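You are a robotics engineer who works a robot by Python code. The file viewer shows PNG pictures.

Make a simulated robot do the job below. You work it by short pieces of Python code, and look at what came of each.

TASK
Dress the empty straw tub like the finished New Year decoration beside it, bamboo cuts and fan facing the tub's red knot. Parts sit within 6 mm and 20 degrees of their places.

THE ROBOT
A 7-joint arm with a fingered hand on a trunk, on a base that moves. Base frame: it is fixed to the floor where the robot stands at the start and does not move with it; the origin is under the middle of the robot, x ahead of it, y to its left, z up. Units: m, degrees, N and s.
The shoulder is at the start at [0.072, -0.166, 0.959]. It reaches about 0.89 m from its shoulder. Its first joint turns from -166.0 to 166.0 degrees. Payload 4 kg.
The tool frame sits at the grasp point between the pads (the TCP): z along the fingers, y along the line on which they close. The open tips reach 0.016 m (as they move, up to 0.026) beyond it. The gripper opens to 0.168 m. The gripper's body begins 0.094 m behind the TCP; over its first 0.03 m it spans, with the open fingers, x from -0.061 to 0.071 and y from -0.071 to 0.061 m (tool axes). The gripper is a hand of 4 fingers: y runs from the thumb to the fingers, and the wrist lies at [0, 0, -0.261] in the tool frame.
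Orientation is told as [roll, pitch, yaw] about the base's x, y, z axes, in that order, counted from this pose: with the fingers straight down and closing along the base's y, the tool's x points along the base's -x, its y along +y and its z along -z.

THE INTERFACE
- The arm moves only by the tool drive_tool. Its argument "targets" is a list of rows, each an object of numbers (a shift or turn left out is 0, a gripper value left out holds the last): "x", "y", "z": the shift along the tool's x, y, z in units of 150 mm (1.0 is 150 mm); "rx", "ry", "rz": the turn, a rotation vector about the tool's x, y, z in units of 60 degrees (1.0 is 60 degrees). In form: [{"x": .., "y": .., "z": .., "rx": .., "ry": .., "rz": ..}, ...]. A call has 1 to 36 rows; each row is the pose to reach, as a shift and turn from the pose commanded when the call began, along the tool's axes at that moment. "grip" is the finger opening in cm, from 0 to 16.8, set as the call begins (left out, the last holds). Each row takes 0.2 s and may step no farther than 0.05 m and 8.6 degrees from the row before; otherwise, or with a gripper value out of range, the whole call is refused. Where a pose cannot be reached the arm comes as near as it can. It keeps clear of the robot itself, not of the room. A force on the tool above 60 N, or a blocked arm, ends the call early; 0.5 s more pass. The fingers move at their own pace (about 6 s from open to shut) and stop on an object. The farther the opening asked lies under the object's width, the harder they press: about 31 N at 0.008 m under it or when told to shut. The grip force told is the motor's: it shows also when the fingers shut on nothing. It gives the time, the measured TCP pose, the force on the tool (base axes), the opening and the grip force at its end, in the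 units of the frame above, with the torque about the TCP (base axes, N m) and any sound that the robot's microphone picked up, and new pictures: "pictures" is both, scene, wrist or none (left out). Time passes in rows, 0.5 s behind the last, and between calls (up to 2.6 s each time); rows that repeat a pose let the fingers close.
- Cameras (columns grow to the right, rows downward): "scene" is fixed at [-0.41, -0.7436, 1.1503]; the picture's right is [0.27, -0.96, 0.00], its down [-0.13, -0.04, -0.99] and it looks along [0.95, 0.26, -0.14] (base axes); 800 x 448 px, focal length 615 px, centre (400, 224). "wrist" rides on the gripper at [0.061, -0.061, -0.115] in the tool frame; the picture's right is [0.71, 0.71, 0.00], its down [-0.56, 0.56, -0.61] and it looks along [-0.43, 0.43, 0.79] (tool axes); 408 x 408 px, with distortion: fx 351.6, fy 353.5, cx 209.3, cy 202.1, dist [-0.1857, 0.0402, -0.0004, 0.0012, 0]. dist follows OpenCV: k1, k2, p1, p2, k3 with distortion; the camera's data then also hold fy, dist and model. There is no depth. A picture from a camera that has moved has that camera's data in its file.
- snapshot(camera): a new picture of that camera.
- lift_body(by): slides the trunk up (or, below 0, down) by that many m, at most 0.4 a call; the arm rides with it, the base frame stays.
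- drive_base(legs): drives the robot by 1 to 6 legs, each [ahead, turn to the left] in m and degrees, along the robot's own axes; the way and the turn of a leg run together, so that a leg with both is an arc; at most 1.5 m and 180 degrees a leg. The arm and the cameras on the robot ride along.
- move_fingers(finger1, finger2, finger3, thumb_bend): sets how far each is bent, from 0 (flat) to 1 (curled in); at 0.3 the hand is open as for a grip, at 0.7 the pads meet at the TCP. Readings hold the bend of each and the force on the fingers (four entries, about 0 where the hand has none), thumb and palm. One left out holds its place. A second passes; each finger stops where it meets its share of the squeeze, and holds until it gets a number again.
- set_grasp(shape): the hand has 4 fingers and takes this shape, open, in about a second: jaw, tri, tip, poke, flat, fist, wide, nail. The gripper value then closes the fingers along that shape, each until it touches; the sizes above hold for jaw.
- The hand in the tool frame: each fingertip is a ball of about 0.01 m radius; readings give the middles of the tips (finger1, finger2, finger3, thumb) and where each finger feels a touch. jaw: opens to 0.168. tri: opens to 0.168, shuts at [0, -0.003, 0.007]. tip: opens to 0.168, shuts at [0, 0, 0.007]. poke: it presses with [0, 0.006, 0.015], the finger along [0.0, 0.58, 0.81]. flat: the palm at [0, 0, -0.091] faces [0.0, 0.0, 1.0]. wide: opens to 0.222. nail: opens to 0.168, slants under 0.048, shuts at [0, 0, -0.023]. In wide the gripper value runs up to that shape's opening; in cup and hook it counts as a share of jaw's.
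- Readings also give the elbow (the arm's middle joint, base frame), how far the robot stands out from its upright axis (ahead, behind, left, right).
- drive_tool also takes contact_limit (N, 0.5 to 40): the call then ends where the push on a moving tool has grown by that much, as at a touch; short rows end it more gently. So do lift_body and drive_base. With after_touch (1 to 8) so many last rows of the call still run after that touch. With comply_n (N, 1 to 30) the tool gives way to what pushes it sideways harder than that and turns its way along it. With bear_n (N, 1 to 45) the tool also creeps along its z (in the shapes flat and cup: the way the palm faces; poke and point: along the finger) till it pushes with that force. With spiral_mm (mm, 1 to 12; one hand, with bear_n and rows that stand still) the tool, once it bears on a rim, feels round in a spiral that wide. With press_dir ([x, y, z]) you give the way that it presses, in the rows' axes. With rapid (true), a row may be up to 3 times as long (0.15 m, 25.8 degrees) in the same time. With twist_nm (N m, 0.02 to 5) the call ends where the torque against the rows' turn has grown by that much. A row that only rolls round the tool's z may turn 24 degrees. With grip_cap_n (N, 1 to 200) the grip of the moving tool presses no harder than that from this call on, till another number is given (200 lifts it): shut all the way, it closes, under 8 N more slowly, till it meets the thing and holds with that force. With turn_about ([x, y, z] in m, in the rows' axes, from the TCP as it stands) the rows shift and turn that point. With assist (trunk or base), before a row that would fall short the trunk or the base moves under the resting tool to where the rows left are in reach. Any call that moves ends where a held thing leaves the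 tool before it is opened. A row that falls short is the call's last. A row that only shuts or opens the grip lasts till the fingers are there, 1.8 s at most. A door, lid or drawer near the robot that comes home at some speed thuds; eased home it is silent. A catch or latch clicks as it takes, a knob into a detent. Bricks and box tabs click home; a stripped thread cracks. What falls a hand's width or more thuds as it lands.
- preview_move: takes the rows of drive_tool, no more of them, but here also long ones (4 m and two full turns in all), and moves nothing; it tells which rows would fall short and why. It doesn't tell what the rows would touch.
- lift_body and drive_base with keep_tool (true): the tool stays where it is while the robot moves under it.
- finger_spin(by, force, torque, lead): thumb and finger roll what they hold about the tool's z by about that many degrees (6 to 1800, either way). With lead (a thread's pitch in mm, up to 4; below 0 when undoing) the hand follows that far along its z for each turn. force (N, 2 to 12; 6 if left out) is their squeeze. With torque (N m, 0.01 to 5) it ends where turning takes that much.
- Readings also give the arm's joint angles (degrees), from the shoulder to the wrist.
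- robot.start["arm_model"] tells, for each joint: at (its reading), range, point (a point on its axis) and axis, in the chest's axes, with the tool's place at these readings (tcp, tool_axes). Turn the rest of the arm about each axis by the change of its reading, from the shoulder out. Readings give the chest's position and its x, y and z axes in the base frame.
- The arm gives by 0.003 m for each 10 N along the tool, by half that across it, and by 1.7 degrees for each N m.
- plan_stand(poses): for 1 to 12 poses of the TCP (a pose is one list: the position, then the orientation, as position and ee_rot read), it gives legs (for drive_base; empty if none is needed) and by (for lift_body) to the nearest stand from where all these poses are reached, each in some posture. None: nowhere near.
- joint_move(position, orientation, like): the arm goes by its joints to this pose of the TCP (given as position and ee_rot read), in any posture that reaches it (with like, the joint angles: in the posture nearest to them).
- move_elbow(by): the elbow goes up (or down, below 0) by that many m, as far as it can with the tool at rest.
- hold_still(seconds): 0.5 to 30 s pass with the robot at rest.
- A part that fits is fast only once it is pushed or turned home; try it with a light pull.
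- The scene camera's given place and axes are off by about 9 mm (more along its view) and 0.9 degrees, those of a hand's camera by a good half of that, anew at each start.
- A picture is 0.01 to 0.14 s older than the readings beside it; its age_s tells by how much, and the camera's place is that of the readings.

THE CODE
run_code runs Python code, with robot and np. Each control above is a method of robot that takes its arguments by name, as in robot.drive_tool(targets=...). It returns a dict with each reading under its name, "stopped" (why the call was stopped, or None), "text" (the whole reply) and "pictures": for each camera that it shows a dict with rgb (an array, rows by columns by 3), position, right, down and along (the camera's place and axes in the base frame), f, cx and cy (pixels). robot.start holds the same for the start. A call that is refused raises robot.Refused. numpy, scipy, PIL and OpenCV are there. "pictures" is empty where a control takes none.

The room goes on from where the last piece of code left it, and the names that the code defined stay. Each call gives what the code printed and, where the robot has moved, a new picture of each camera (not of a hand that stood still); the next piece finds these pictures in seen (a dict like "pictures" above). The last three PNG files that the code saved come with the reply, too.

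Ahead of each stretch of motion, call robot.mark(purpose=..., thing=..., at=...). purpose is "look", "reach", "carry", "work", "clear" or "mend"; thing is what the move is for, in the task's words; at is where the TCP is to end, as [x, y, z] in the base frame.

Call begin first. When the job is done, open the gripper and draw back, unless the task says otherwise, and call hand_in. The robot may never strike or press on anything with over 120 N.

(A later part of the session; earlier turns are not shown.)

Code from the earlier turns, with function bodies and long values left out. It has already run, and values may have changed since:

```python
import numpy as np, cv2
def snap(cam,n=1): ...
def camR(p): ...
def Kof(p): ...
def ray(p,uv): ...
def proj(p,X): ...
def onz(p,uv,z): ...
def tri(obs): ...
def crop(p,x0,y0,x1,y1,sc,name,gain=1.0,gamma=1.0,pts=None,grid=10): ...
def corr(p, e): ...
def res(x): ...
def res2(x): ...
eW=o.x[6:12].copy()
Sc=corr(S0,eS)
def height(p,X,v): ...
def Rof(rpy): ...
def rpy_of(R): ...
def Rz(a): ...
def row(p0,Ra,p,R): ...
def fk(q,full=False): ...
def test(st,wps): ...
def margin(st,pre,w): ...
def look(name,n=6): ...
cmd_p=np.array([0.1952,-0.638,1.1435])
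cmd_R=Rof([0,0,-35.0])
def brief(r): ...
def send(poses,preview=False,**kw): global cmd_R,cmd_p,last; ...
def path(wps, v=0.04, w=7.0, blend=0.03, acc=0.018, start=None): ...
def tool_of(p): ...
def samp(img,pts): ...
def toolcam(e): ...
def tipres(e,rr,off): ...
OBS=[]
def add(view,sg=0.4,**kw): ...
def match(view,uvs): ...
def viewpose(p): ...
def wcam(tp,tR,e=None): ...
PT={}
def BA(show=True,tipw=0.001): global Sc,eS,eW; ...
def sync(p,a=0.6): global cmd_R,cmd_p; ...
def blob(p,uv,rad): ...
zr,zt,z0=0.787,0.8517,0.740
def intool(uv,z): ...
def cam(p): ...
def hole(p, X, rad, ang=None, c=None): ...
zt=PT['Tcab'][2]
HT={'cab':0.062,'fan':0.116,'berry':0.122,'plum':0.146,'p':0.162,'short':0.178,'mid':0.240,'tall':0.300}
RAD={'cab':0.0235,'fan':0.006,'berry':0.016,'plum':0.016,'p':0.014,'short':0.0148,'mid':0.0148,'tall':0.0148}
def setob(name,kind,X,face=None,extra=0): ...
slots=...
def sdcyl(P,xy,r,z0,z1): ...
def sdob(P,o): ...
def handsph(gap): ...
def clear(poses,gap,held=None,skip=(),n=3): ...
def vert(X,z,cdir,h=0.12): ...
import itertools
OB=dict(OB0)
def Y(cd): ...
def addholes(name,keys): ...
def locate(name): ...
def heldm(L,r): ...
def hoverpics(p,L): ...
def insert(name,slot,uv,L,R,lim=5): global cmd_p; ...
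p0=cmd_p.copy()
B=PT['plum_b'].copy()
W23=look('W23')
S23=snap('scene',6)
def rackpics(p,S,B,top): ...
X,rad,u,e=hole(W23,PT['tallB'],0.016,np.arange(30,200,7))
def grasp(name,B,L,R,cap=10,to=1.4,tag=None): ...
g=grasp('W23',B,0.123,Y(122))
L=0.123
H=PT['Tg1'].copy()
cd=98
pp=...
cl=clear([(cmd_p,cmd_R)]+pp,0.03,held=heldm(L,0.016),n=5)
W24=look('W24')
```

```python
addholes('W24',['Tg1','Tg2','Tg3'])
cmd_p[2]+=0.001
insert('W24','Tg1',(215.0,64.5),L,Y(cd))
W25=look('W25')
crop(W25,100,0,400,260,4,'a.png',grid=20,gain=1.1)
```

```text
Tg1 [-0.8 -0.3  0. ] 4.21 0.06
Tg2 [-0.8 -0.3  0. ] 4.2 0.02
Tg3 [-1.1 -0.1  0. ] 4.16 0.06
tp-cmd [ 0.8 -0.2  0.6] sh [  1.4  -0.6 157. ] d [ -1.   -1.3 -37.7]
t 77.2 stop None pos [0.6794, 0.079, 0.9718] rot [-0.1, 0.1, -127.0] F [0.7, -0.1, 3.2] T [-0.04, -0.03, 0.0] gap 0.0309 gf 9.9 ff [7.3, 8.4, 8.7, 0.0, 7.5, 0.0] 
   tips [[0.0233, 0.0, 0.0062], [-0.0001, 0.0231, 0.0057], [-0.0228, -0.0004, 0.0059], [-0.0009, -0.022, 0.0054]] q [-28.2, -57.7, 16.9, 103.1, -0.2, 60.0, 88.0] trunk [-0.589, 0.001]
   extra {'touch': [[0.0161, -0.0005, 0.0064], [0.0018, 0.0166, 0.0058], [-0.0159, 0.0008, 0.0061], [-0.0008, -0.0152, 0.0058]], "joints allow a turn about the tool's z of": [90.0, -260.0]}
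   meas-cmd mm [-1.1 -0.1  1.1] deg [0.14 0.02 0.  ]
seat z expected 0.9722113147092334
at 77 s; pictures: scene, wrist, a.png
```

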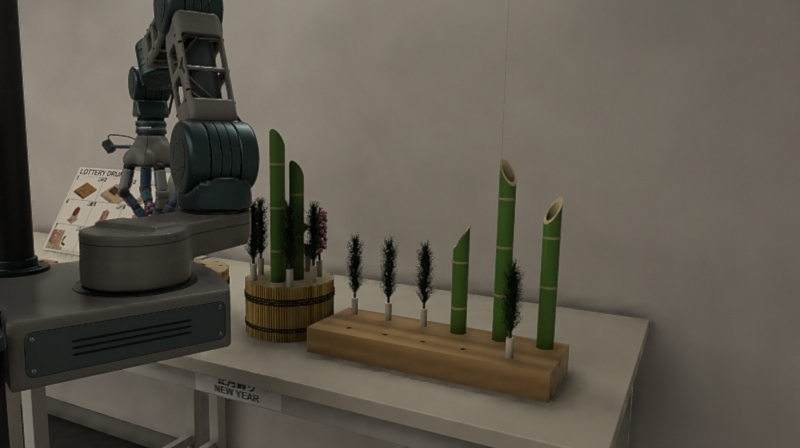

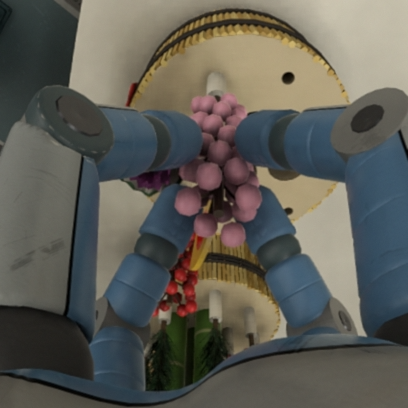

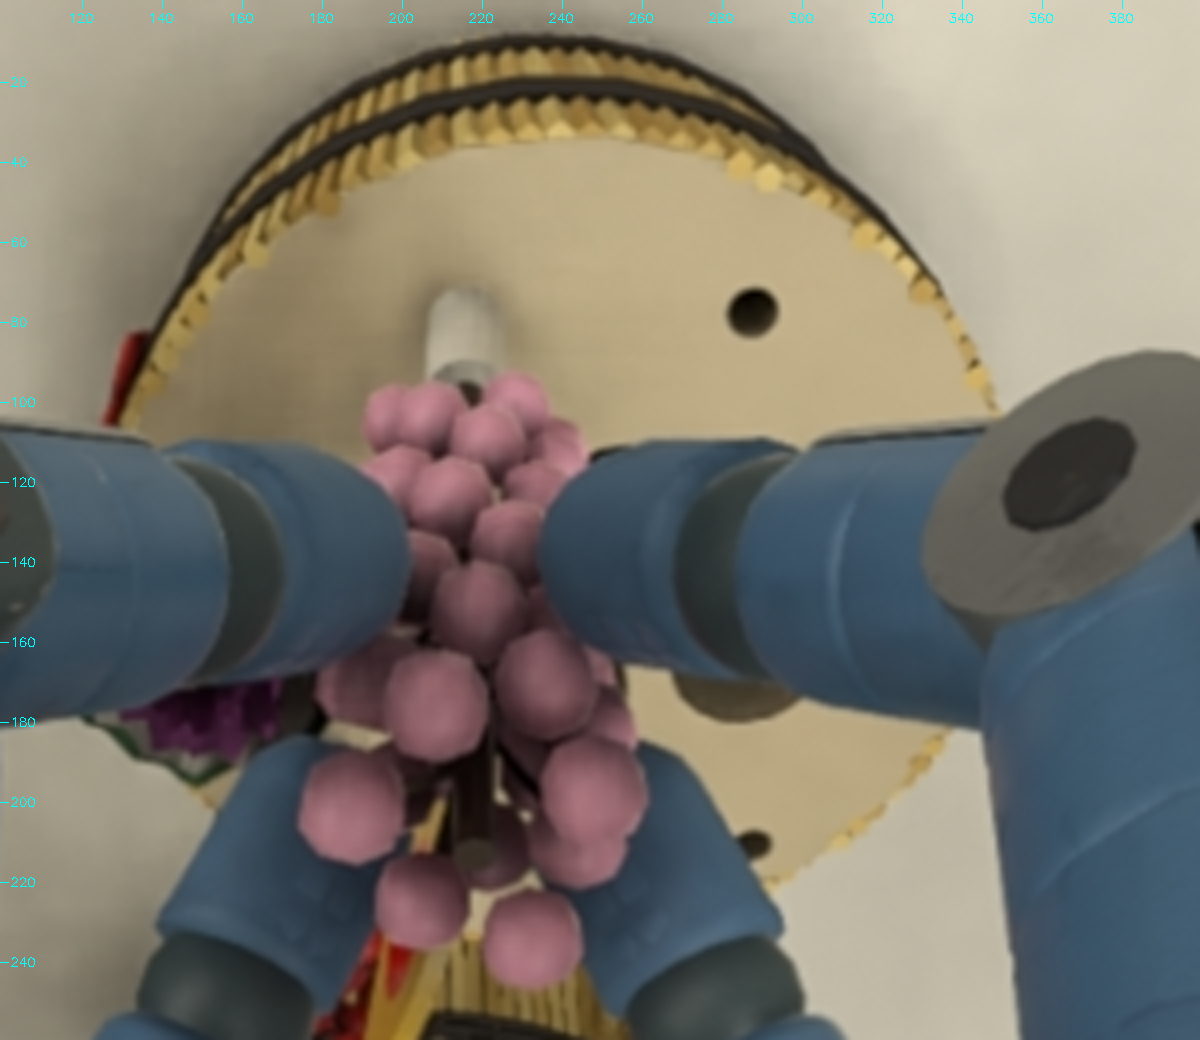

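```python
setob('plum','plum',PT['Tg1'])
p0=cmd_p.copy();B=PT['p1_b'].copy()
pp=path([(p0+[0,0,0.09],Y(cd)),((0.79,-0.06,1.07),Y(55)),((0.812,-0.21,1.07),Y(22))],blend=[0.04,0.08],v=0.045,acc=0.014)
pp2=path([((0.80,-0.33,1.065),Y(5)),((B[0],B[1],1.06),Y(0)),((B[0],B[1],1.0),Y(0))],blend=[0.06,0.03],v=0.04,acc=0.014,start=pp[-1])
cl=clear([(cmd_p,cmd_R)]+pp+pp2,0.046,n=5);print(len(pp),len(pp2),cl,send(pp+pp2,preview=True))
assert cl[0][1]>2
robot.mark(purpose='clear',thing='pink plum sprig',at=[float(v) for v in p0+[0,0,0.08]])
r=send([(p0,Y(cd))],grip=4.5)
robot.mark(purpose='reach',thing='first pine sprig',at=[float(B[0]),float(B[1]),zr+0.13])
r=send(pp)
W26=look('W26')
crop(W26,0,0,408,408,3,'c.png',grid=20,gain=1.3,pts=proj(cam(W26),[OB['M'+k][1] for k in slots]))
r=send(pp2)
W27=look('W27');S27=snap('scene',6)
rackpics(W27,S27,B,0.15)
```

```text
16 9 [('plum', 3.6), ('fan', 6.1), ('MTg2', 27.2), ('berry', 34.3), ('MTB3', 35.4)] every row is in reach
fingertips at the last pose, as now bent (base frame): [[0.724, -0.375, 0.994], [0.692, -0.375, 0.994], [0.692, -0.342, 0.994], [0.724, -0.343, 0.995]]
t 78.1 stop None pos [0.6808, 0.0793, 0.9702] rot [-0.1, 0.1, -127.0] F [0.5, 0.8, 0.2] T [-0.03, 0.01, 0.02] gap 0.046 gf 0.0 ff [0.0, 0.0, 0.1, 0.0, 0.0, 0.1] 
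   tips [[0.0326, 0.0, 0.0071], [0.0002, 0.0309, 0.0059], [-0.0312, -0.0002, 0.0058], [-0.0003, -0.0318, 0.0058]] q [-28.2, -57.6, 17.0, 103.1, -0.2, 59.9, 88.0] trunk [-0.589, 0.001]
   extra {'mean force': [0.16, -0.06, 1.42], "joints allow a turn about the tool's z of": [90.0, -260.0]}
   meas-cmd mm [ 0.3  0.2 -0.5] deg [0.14 0.02 0.  ]
t 81.7 stop None pos [0.8119, -0.211, 1.0703] rot [0.0, -0.2, 157.0] F [-1.3, -0.4, -0.4] T [0.03, -0.01, 0.0] gap 0.0449 gf 0.0 ff [0.0, 0.0, 0.0, 0.0, 0.1, 0.0] 
   tips [[0.0323, 0.0002, 0.0063], [-0.0002, 0.032, 0.0066], [-0.032, 0.0, 0.0069], [0.0, -0.0315, 0.0065]] q [-12.3, -29.5, 13.3, 87.9, -0.9, 78.9, 120.7] trunk [-0.589, 0.001]
   extra {"joints allow a turn about the tool's z of": [60.0, -360.0]}
   meas-cmd mm [-0.1 -1.   0.3] deg [ 0.08  0.18 -0.  ]
t 83.9 stop None pos [0.7076, -0.359, 0.9981] rot [0.3, -0.1, 135.0] F [0.4, 0.1, 0.1] T [0.0, 0.0, 0.03] gap 0.0449 gf 0.1 ff [0.1, 0.1, 0.0, 0.0, 0.0, 0.1] 
   tips [[0.0323, 0.0002, 0.0063], [-0.0002, 0.032, 0.0066], [-0.032, 0.0, 0.0069], [0.0, -0.0315, 0.0065]] q [3.7, -27.6, 0.5, 118.3, 0.4, 61.4, 123.6] trunk [-0.589, 0.001]
   extra {"joints allow a turn about the tool's z of": [50.0, -300.0]}
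   meas-cmd mm [-0.9 -1.3 -1.9] deg [-0.14  0.28  0.  ]
at 84 s; pictures: scene, wrist, c.png, a.png, b.png
```

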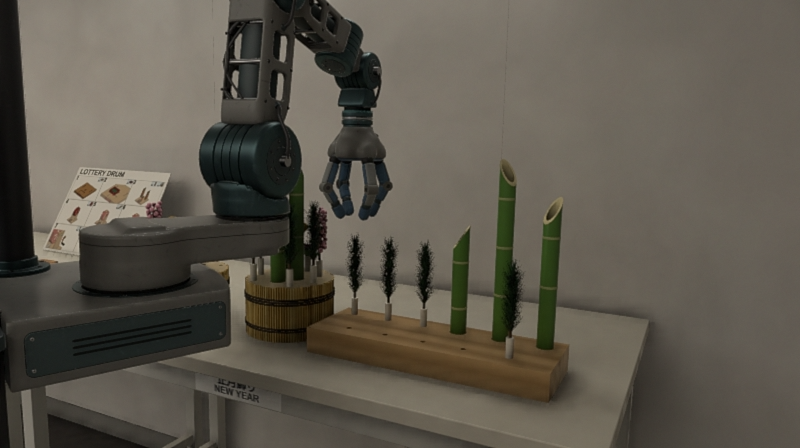

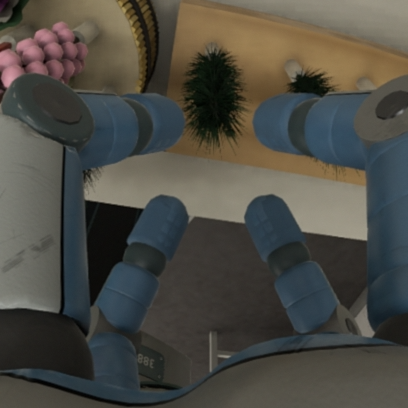

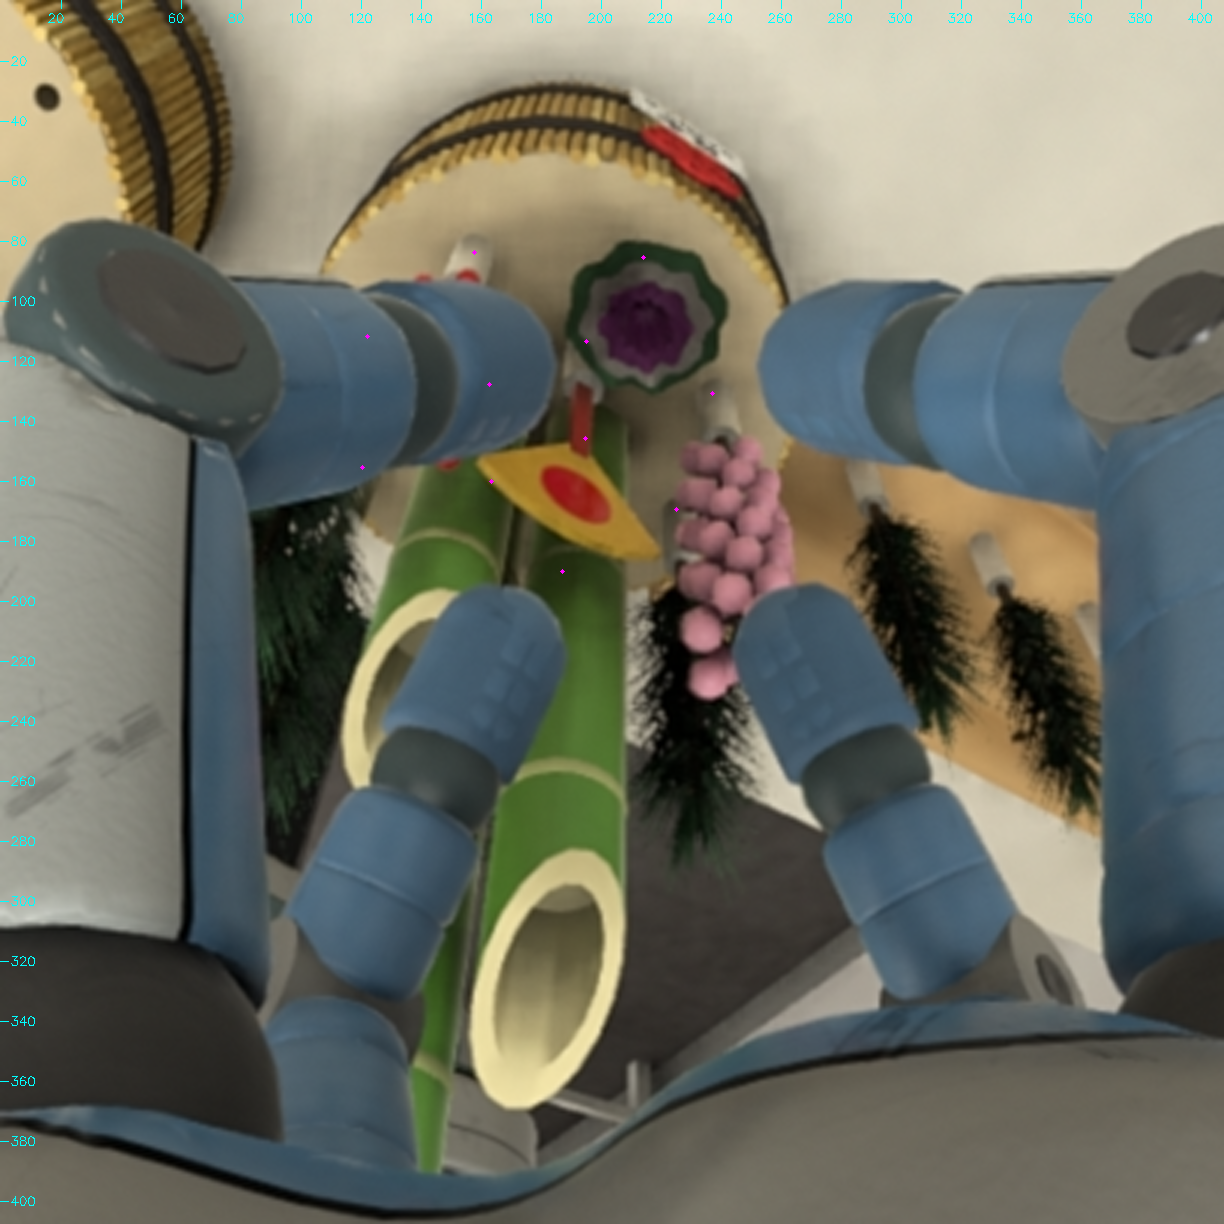

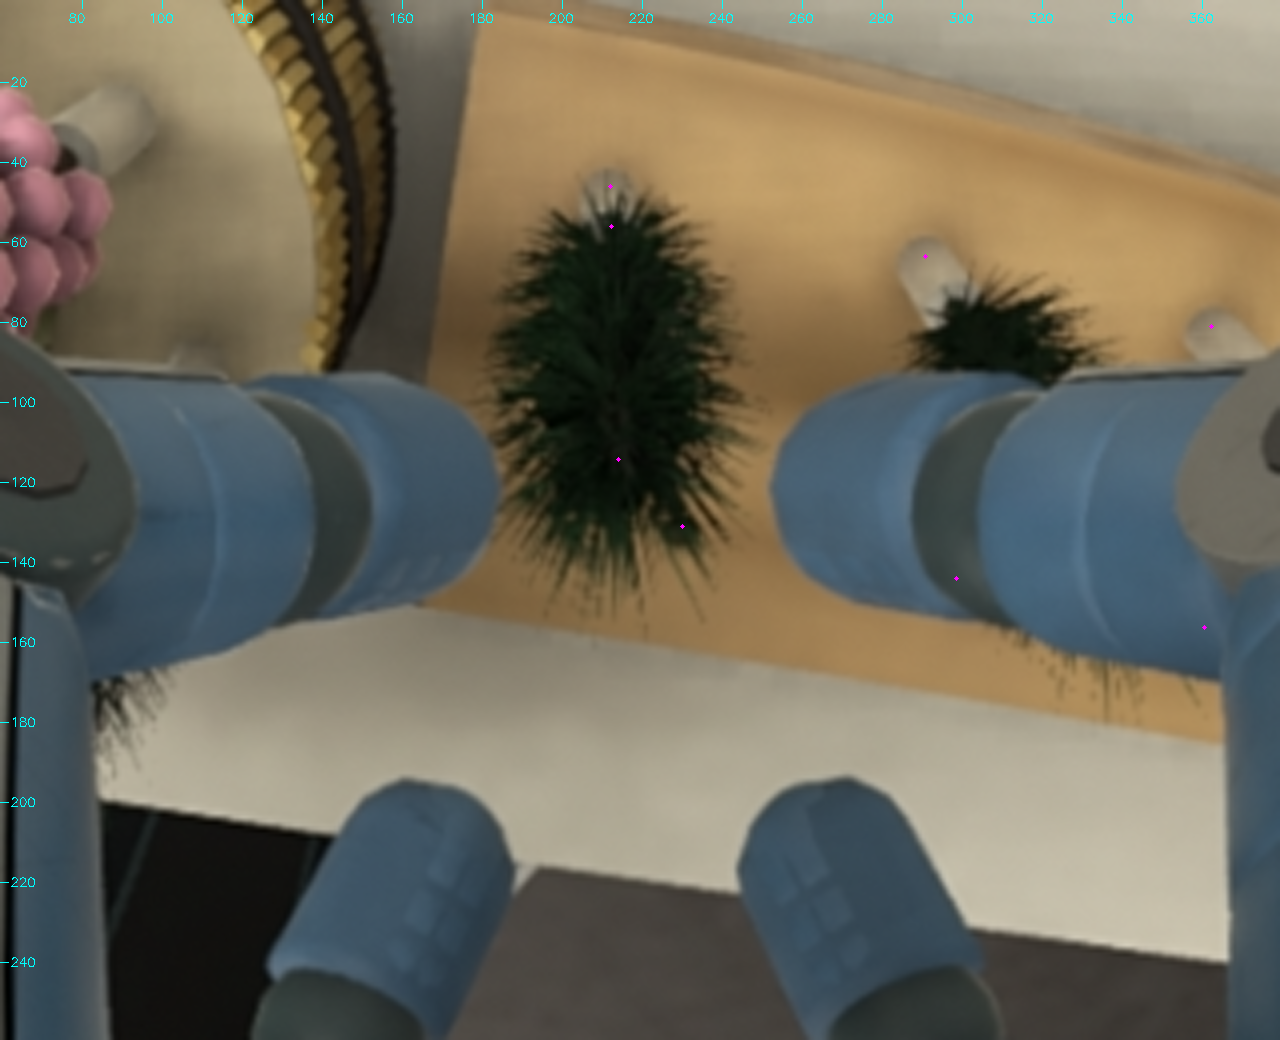

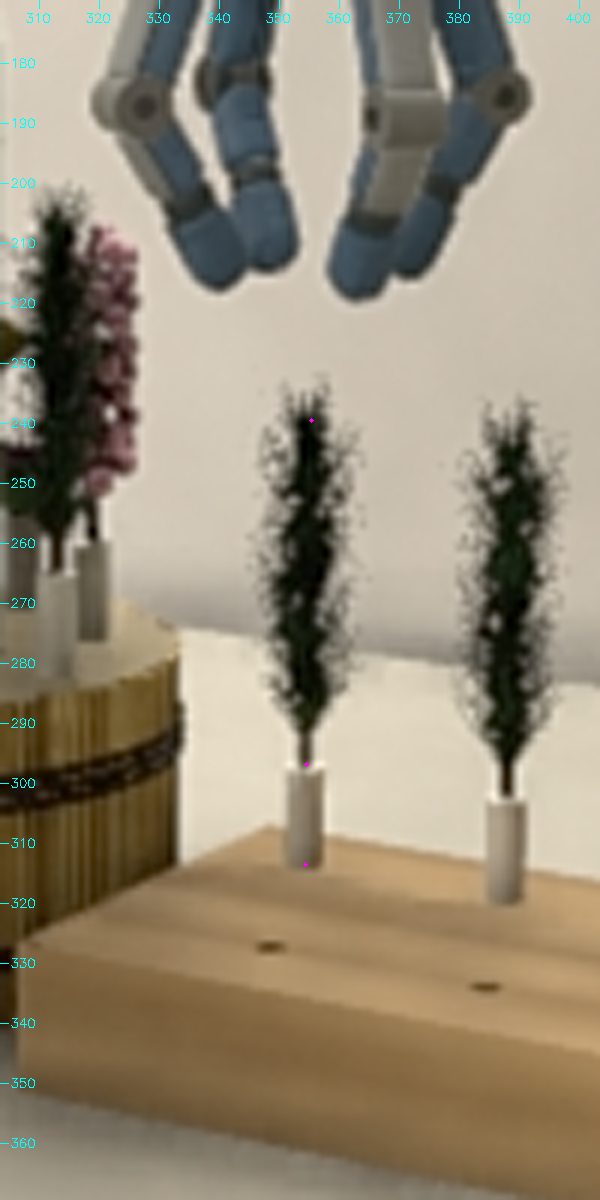

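```python
add('W27',0.4,p1_b=(211.6,48.5),p2_b=(291.5,65.5),p3_b=(362.8,83.2));add('W27',0.8,rTL=(163,150.7))
addholes('W26',['Th3'])
BA(show=False)
B=PT['p1_b'].copy();print(B,PT['p1_t'])
print(clear(vert(B,zr+0.128,0,0.08),0.045))
g=grasp('W27',B,0.129,Y(0),to=0.8)
```

```text
Th3 [-1.3 -0.2  0. ] 4.29 0.03
cost 88.01552624585452 n 666 eS [-0.57  0.35 -1.37] [ 4.3  1.  -7.1] eW [-0.07 -0.15 -0.14] [-2.9  4.2  3.7] [ 0.00993538 -0.00047497]
W0 rms 0.37 worst knot [0.8 0.8] [ 0.03 -0.07 -0.02] [ 0.4 -0.4 -0. ]
W1 rms 0.19 worst rKR [-0.3  0.4] [0.01 0.04 0.08] [-0.3  0.5  0.5]
W10 rms 0.11 worst Tcab [-0.1  0.2] [-0.01  0.    0.02] [ 0.2 -0.3  0. ]
W11 rms 0.17 worst Th1 [-0.2 -0.3] [ 0.02 -0.01 -0.03] [-0.3 -0.2  0.1]
W12 rms 0.06 worst Tg3 [0.1 0.2] [ 0.01 -0.01 -0.01] [-0.1 -0.   0.1]
W13 rms 0.31 worst fanR [-0.2 -0.8] [ 0.01  0.01 -0.01] [-0.1  0.9 -0.6]
W14 rms 0.2 worst fanR [0.2 0.4] [ 0.   -0.01  0.01] [0.4 0.4 0.4]
W16 rms 0.03 worst TB1 [0.1 0. ] [0.01 0.03 0.  ] [-0.5  0.2 -0.1]
W17 rms 0.09 worst Tg3 [-0.2 -0. ] [-0.03  0.03 -0.01] [-0.4 -1.2 -0.7]
W18 rms 0.26 worst p2_b [-0.3  0.7] [-0.01  0.02 -0.03] [-0.5 -0.1  0.1]
W19 rms 0.11 worst berry_b [-0.2  0.1] [ 0.    0.01 -0.  ] [-0.2 -0.1 -0.2]
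W2 rms 0.2 worst shortB [-0.2  0.5] [0.05 0.05 0.  ] [-0.7  0.1 -0.5]
W21 rms 0.11 worst Th1 [0.2 0.1] [-0.01  0.01  0.04] [-0.1  0.2 -0.3]
W23 rms 0.17 worst plum_b [0.3 0.2] [ 0.01 -0.03  0.03] [0.6 0.3 0.1]
W24 rms 0.11 worst Tg3 [0.2 0.1] [ 0.01 -0.05 -0.  ] [0.5 0.2 0.4]
W26 rms 0.05 worst Th3 [-0.  -0.1] [ 0.   -0.03 -0.03] [ 0.5  0.1 -0.1]
W27 rms 1.02 worst rTL [-2.8  0.2] [ 0.03 -0.04 -0.02] [ 0.7  0.3 -0.3]
W3 rms 0.24 worst p1_b [ 0.7 -0.2] [-0.01  0.01  0.  ] [-0.3 -0.2  0.2]
W4 rms 0.46 worst cabC [0.2 0.9] [ 0.01  0.   -0.  ] [-0.1 -0.5 -0.1]
W7 rms 0.07 worst cab_h [-0.1  0. ] [-0.02 -0.   -0.  ] [ 0.1 -0.7  0.1]
W8 rms 0.61 worst rTL [-1.   0.4] [-0.04 -0.03  0.  ] [ 0.4 -0.4  0.2]
W9 rms 0.17 worst knot [-0.3  0.3] [ 0.02 -0.03 -0.  ] [0.2 0.7 0.5]
S rms 0.19 worst rKR [-0.3  0.8]
[ 0.7078086  -0.35740965  0.78808215] [ 0.70662991 -0.35803541  0.8222846 ]
[('p1', 5.5), ('MTg2', 15.9), ('p2', 17.1)]
tp-cmd [-0.3 -0.2  0.2]
t 85.4 stop None pos [0.7089, -0.359, 0.9147] rot [0.3, -0.1, 135.0] F [-0.1, -0.1, 0.7] T [-0.01, -0.01, 0.0] gap 0.0452 gf 0.1 ff [0.1, 0.1, 0.1, 0.1, 0.1, 0.0] 
   tips [[0.0323, 0.0002, 0.0063], [-0.0002, 0.032, 0.0066], [-0.032, 0.0, 0.0069], [0.0, -0.0315, 0.0065]] q [3.3, -27.0, 10.0, 125.8, 0.3, 44.4, 123.6] trunk [-0.589, 0.001]
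   extra {"joints allow a turn about the tool's z of": [50.0, -300.0]}
   meas-cmd mm [ 0.9 -1.8 -1.3] deg [-0.14  0.28  0.  ]
t 86.4 stop None pos [0.7088, -0.359, 0.9148] rot [0.3, 0.0, 135.0] F [-0.1, -1.0, -1.1] T [0.0, 0.0, -0.03] gap 0.0406 gf 9.5 ff [9.2, 10.4, 9.8, 0.0, 10.5, 0.0] 
   tips [[0.0286, -0.0009, 0.0055], [0.0, 0.0285, 0.0061], [-0.0286, 0.0002, 0.0072], [-0.0003, -0.0289, 0.006]] q [3.3, -27.1, 9.9, 125.8, 0.3, 44.4, 123.6] trunk [-0.589, 0.001]
   extra {'mean force': [-0.06, -0.17, 0.85], 'touch': [[0.0234, -0.0004, 0.0059], [0.001, 0.0223, 0.0072], [-0.0215, 0.001, 0.0068], [-0.0001, -0.0222, 0.0064]], "joints allow a turn about the tool's z of": [50.0, -300.0]}
   meas-cmd mm [ 0.8 -1.8 -1.2] deg [-0.21  0.21  0.  ]
at 86 s; pictures: scene, wrist, a.png, b.png
```

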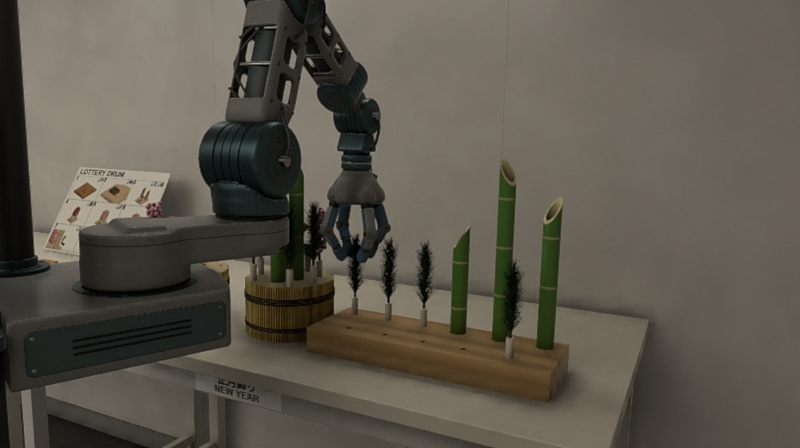

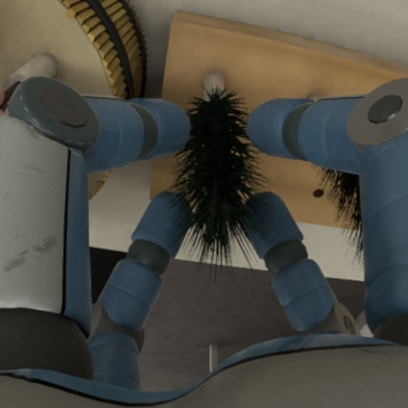

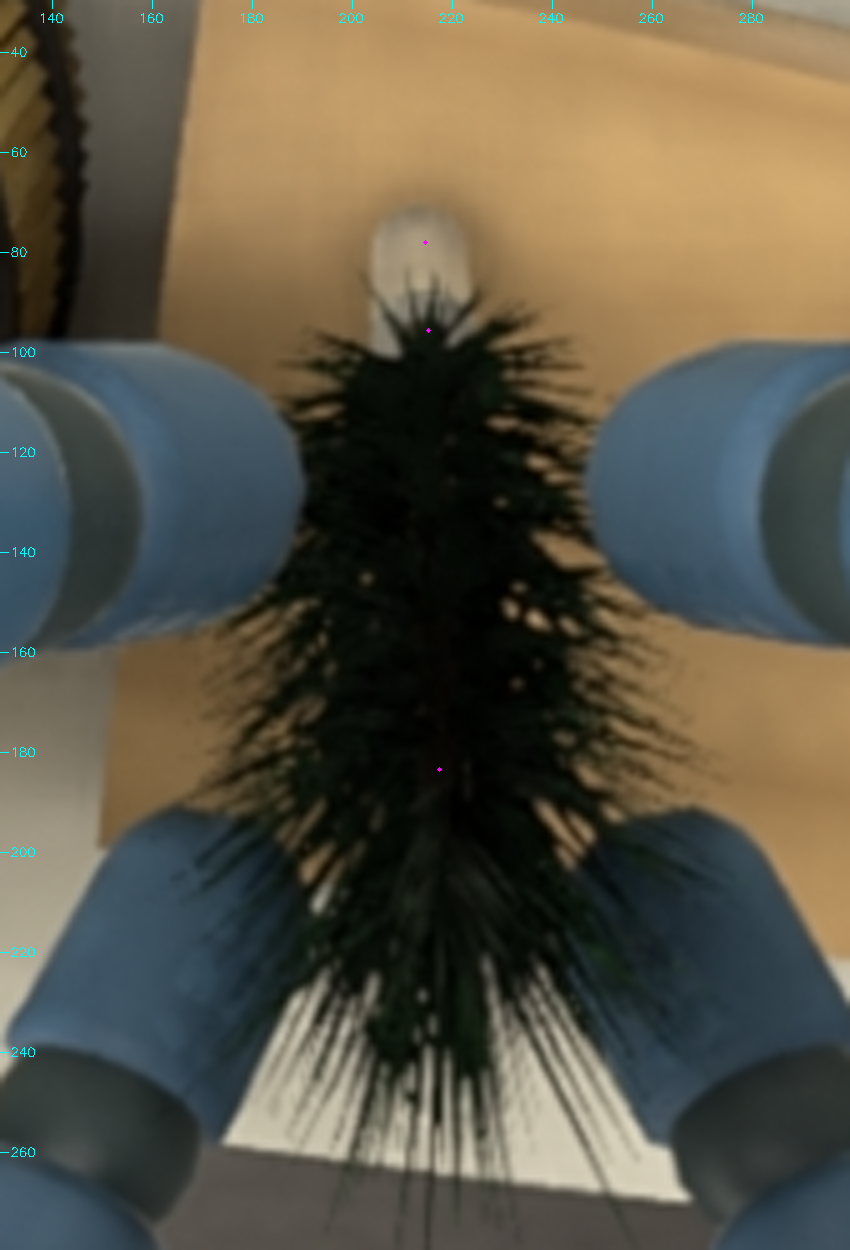

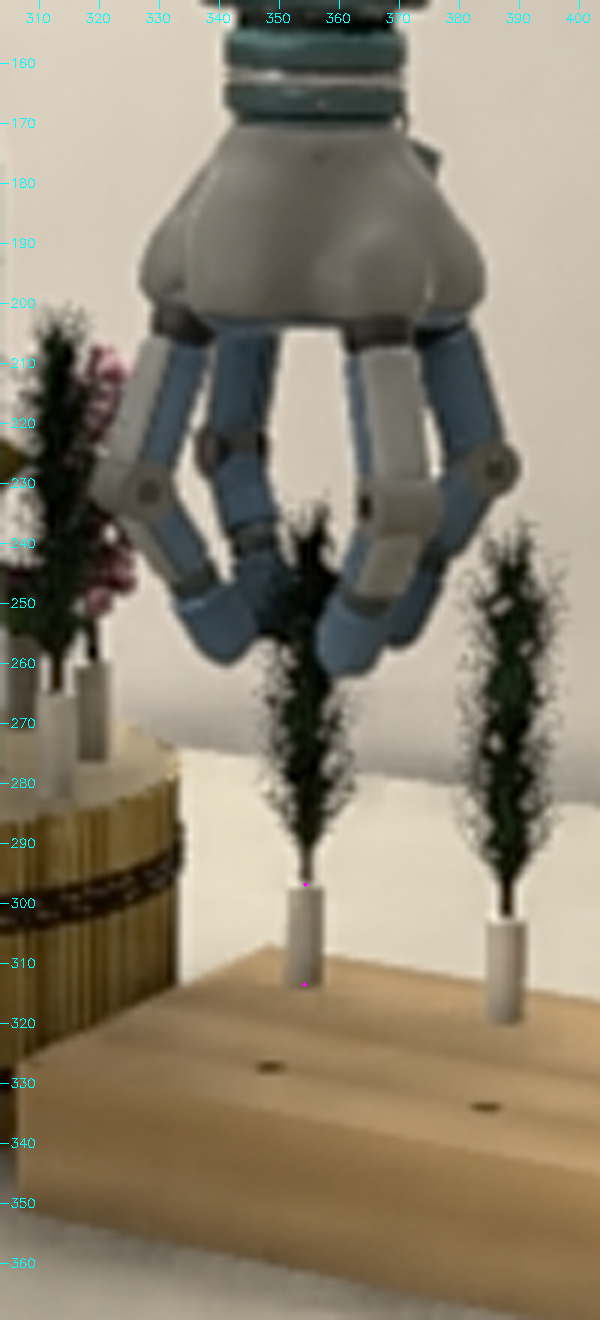

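```python
RAD['p']=0.022;HT['p']=0.16
OBS[:]=[o for o in OBS if not(o[0]=='W27' and o[1]=='rTL')]
OB.pop('p1');OB0=dict(OB)
GH={'Tg2':(0.128,0.052),'Th2':(0.143,0.052),'Th3':(0.14,0.052),'Tg3':(0.135,0.052),'TB1':(0.137,0.040)}
c4=np.arange(0,90,2.5)
PAIR={}
for a,(h,gap) in GH.items():
    for b in list(GH)+['Tfan','Tcab','Th1','Tg1']:
        if a==b: continue
        OB={b:(slots[b],PT[b],171,0)}
        PAIR[a,b]=np.array([clear(vert(PT[a],zt+h,cd_,0.06),gap,n=1)[0][1] for cd_ in c4])
OB=dict(OB0)
best=[]
for o_ in itertools.permutations(list(GH)[1:]):
    done=['Tfan','Tcab','Th1','Tg1'];m=[]
    for a in ('Tg2',)+o_:
        v=np.min([PAIR[a,b] for b in done],0);m.append((a,v.max(),c4[v.argmax()]));done.append(a)
    best.append((sorted(x[1] for x in m),m))
best.sort(key=lambda t:t[0],reverse=True)
for b in best: print([(a,float(v),float(c)) for a,v,c in b[1]])
```

```text
[('Tg2', 8.0, 10.0), ('TB1', 4.2, 12.5), ('Th3', 17.1, 57.5), ('Th2', 0.5, 10.0), ('Tg3', 4.6, 57.5)]
[('Tg2', 8.0, 10.0), ('TB1', 4.2, 12.5), ('Th3', 17.1, 57.5), ('Tg3', 4.6, 57.5), ('Th2', 0.5, 10.0)]
[('Tg2', 8.0, 10.0), ('Tg3', 4.6, 57.5), ('TB1', 4.2, 12.5), ('Th3', 13.5, 62.5), ('Th2', 0.5, 10.0)]
[('Tg2', 8.0, 10.0), ('TB1', 4.2, 12.5), ('Tg3', 4.6, 57.5), ('Th3', 13.5, 62.5), ('Th2', 0.5, 10.0)]
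[('Tg2', 8.0, 10.0), ('Th3', 43.4, 2.5), ('Tg3', 4.6, 57.5), ('TB1', 1.7, 47.5), ('Th2', 0.5, 10.0)]
[('Tg2', 8.0, 10.0), ('Th3', 43.4, 2.5), ('TB1', 1.7, 47.5), ('Th2', 0.5, 10.0), ('Tg3', 4.6, 57.5)]
[('Tg2', 8.0, 10.0), ('Th3', 43.4, 2.5), ('TB1', 1.7, 47.5), ('Tg3', 4.6, 57.5), ('Th2', 0.5, 10.0)]
[('Tg2', 8.0, 10.0), ('Tg3', 4.6, 57.5), ('Th3', 29.4, 80.0), ('TB1', 1.7, 47.5), ('Th2', 0.5, 10.0)]
[('Tg2', 8.0, 10.0), ('Tg3', 4.6, 57.5), ('TB1', 4.2, 12.5), ('Th2', 4.5, 87.5), ('Th3', -6.9, 30.0)]
[('Tg2', 8.0, 10.0), ('TB1', 4.2, 12.5), ('Th2', 4.5, 87.5), ('Th3', -6.9, 30.0), ('Tg3', 4.6, 57.5)]
[('Tg2', 8.0, 10.0), ('TB1', 4.2, 12.5), ('Th2', 4.5, 87.5), ('Tg3', 4.6, 57.5), ('Th3', -6.9, 30.0)]
[('Tg2', 8.0, 10.0), ('TB1', 4.2, 12.5), ('Tg3', 4.6, 57.5), ('Th2', 4.5, 87.5), ('Th3', -6.9, 30.0)]
[('Tg2', 8.0, 10.0), ('Th2', 12.9, 60.0), ('Tg3', 4.6, 57.5), ('TB1', -0.7, 0.0), ('Th3', -6.9, 30.0)]
[('Tg2', 8.0, 10.0), ('Th2', 12.9, 60.0), ('TB1', -0.7, 0.0), ('Th3', -6.9, 30.0), ('Tg3', 4.6, 57.5)]
[('Tg2', 8.0, 10.0), ('Th2', 12.9, 60.0), ('TB1', -0.7, 0.0), ('Tg3', 4.6, 57.5), ('Th3', -6.9, 30.0)]
[('Tg2', 8.0, 10.0), ('Tg3', 4.6, 57.5), ('Th2', 12.9, 60.0), ('TB1', -0.7, 0.0), ('Th3', -6.9, 30.0)]
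[('Tg2', 8.0, 10.0), ('Th2', 12.9, 60.0), ('Th3', 4.1, 15.0), ('Tg3', 4.6, 57.5), ('TB1', -7.9, 80.0)]
[('Tg2', 8.0, 10.0), ('Th2', 12.9, 60.0), ('Th3', 4.1, 15.0), ('TB1', -7.9, 80.0), ('Tg3', 4.6, 57.5)]
[('Tg2', 8.0, 10.0), ('Th2', 12.9, 60.0), ('Tg3', 4.6, 57.5), ('Th3', 4.1, 15.0), ('TB1', -7.9, 80.0)]
[('Tg2', 8.0, 10.0), ('Tg3', 4.6, 57.5), ('Th2', 12.9, 60.0), ('Th3', 4.1, 15.0), ('TB1', -7.9, 80.0)]
[('Tg2', 8.0, 10.0), ('Th3', 43.4, 2.5), ('Th2', 4.0, 15.0), ('Tg3', 4.6, 57.5), ('TB1', -7.9, 80.0)]
[('Tg2', 8.0, 10.0), ('Th3', 43.4, 2.5), ('Th2', 4.0, 15.0), ('TB1', -7.9, 80.0), ('Tg3', 4.6, 57.5)]
[('Tg2', 8.0, 10.0), ('Th3', 43.4, 2.5), ('Tg3', 4.6, 57.5), ('Th2', 4.0, 15.0), ('TB1', -7.9, 80.0)]
[('Tg2', 8.0, 10.0), ('Tg3', 4.6, 57.5), ('Th3', 29.4, 80.0), ('Th2', 4.0, 15.0), ('TB1', -7.9, 80.0)]
at 86 s; pictures: none, as the robot has not moved
```

```python
L=0.128;H=PT['Tg2'].copy();cd=100
pp=path([(g+[0,0,0.10],Y(0)),((0.815,-0.31,1.075),Y(12)),((0.815,-0.10,1.09),Y(55)),((H[0],H[1],1.09),Y(cd)),((H[0],H[1],zt+L+0.04+0.03),Y(cd))],blend=[0.04,0.06,0.09,0.03],v=0.04,acc=0.012)
cl=clear([(cmd_p,cmd_R)]+pp,0.04,held=heldm(L,0.022),n=5);print(len(pp),cl,np.array([p for p,R in pp[:4]]),send(pp,preview=True))
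assert cl[0][1]>2
robot.mark(purpose='carry',thing='first pine sprig to the side hole by the plum',at=[float(H[0]),float(H[1]),float(zt+L)])
r=send(pp)
W28=look('W28');hoverpics(W28,L)
```

```text
22 [('MTg2', 9.8), ('p2', 10.0), ('MTcab', 11.3), ('plum', 11.6), ('MTg1', 18.3)] [[ 0.70803295 -0.35722235  0.92423544]
 [ 0.70803295 -0.35722235  0.9442358 ]
 [ 0.70803299 -0.35722234  0.97600107]
 [ 0.71776891 -0.35292426  1.01311929]] every row is in reach
fingertips at the last pose, as now bent (base frame): [[0.747, 0.113, 1.041], [0.754, 0.072, 1.04], [0.714, 0.065, 1.04], [0.706, 0.106, 1.041]]
t 91.3 stop None pos [0.7309, 0.0884, 1.047] rot [-0.1, -0.1, -125.1] F [-0.1, 0.8, 0.2] T [0.0, 0.02, 0.01] gap 0.0406 gf 9.6 ff [9.1, 10.0, 10.0, 0.1, 9.2, 0.1] 
   tips [[0.0286, -0.0009, 0.0055], [0.0, 0.0285, 0.0061], [-0.0286, 0.0002, 0.0072], [-0.0003, -0.0289, 0.006]] q [-31.9, -48.3, 19.7, 83.8, -0.5, 76.7, 80.9] trunk [-0.589, 0.001]
   extra {'touch': [[0.0231, -0.0005, 0.0059], [0.0011, 0.0235, 0.0069], [-0.0216, 0.0013, 0.0074], [-0.0013, -0.0213, 0.007]], "joints allow a turn about the tool's z of": [90.0, -320.0]}
   meas-cmd mm [ 0.7 -1.4 -0.2] deg [-0.02  0.14 -0.1 ]
at 91 s; pictures: scene, wrist, a.png, b.png
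```

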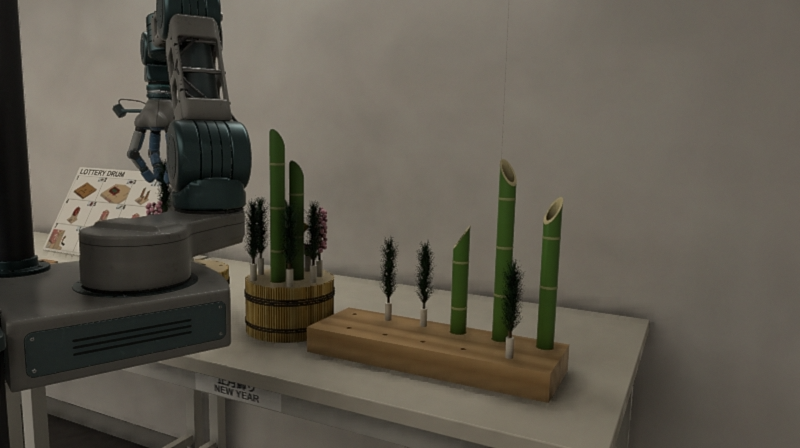

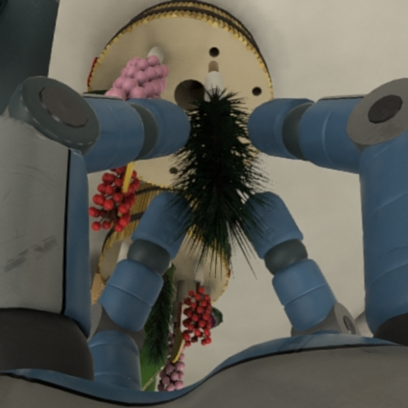

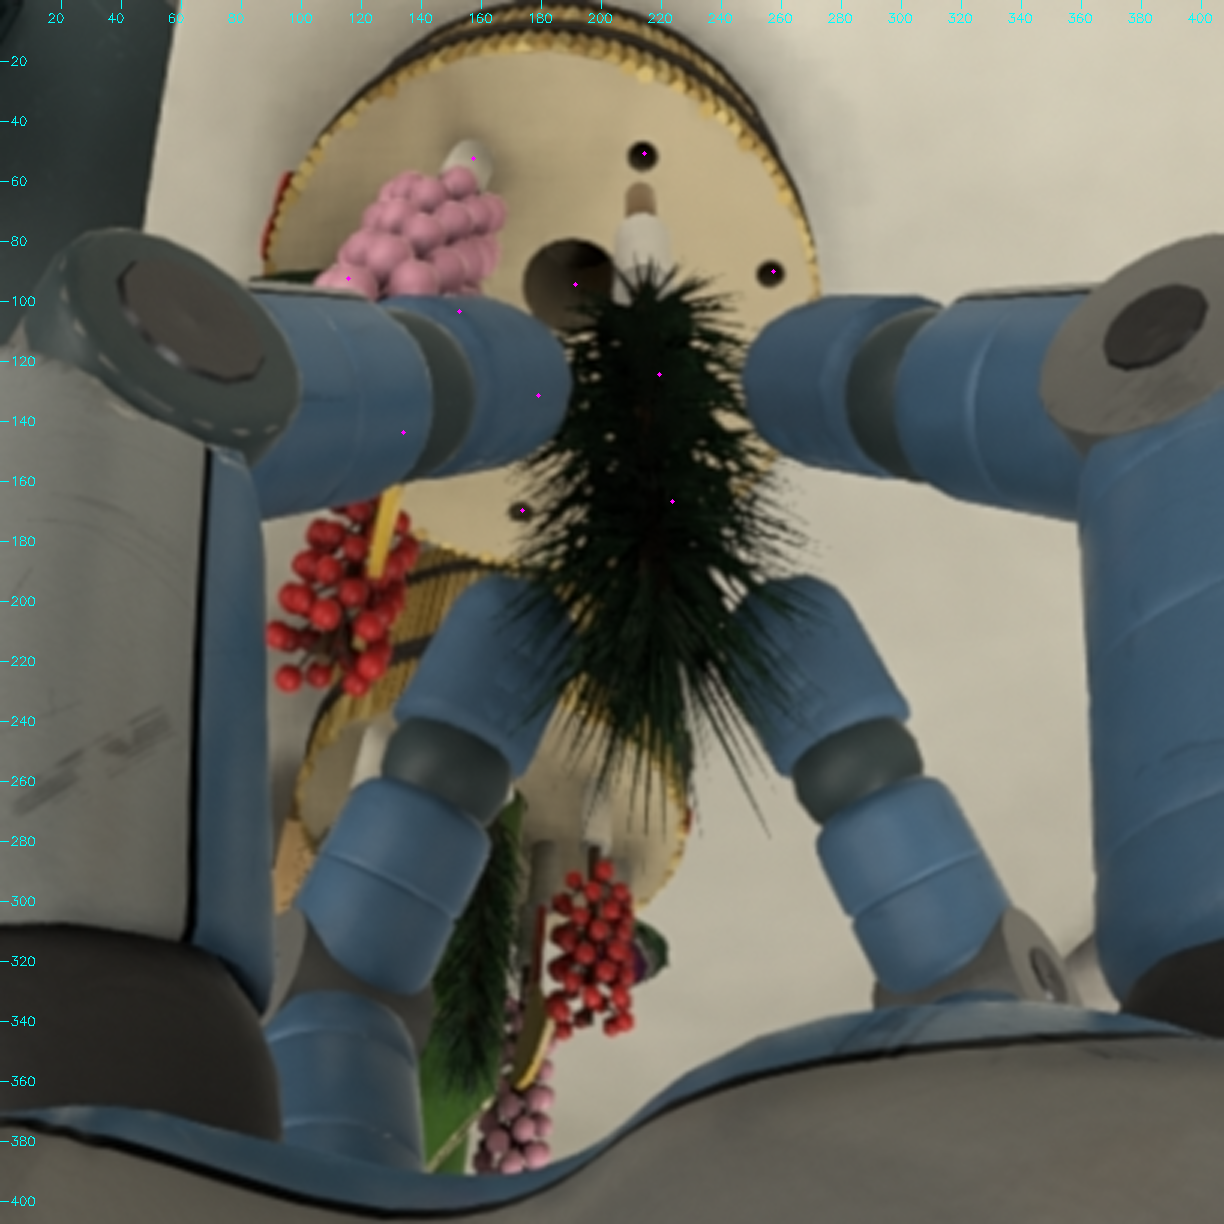

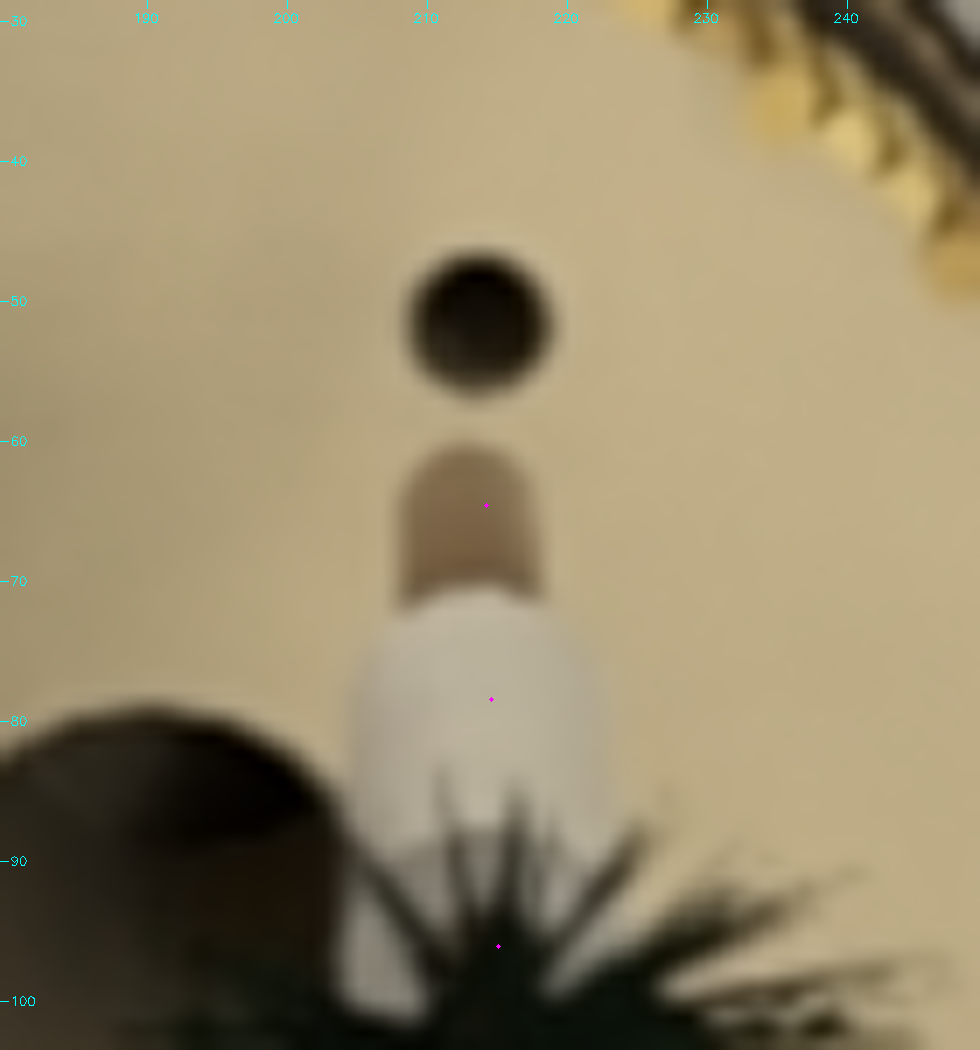

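```python
addholes('W28',['Tg2','Tg3'])
insert('W28','Tg2',(212.9,65.0),L,Y(cd))
W29=look('W29')
crop(W29,60,0,360,260,4,'a.png',grid=20,gain=1.1)
```

```text
Tg2 [-0.5 -1.   0. ] 4.22 0.06
Tg3 [-0.6 -0.9  0. ] 4.17 0.03
tp-cmd [ 1.  -1.1 -0.3] sh [ -0.9  -0.5 162. ] d [  0.5   1.6 -35.6]
t 94.6 stop None pos [0.7304, 0.0904, 0.9765] rot [-0.1, 0.0, -125.1] F [-0.4, 0.4, 3.3] T [-0.04, 0.0, 0.0] gap 0.0404 gf 9.7 ff [10.2, 10.2, 10.3, 0.0, 9.1, 0.0] 
   tips [[0.0286, -0.0009, 0.0055], [0.0, 0.0285, 0.0061], [-0.0286, 0.0002, 0.0072], [-0.0003, -0.0289, 0.006]] q [-28.2, -53.2, 25.3, 89.8, -0.3, 65.0, 81.9] trunk [-0.589, 0.001]
   extra {'touch': [[0.0228, -0.0007, 0.0057], [0.0008, 0.023, 0.0072], [-0.0212, 0.0017, 0.0073], [-0.0007, -0.0216, 0.0064]], "joints allow a turn about the tool's z of": [90.0, -250.0]}
   meas-cmd mm [-0.3 -1.   0.8] deg [ 0.06  0.08 -0.1 ]
seat z expected 0.9772113147092334
at 95 s; pictures: scene, wrist, a.png
```

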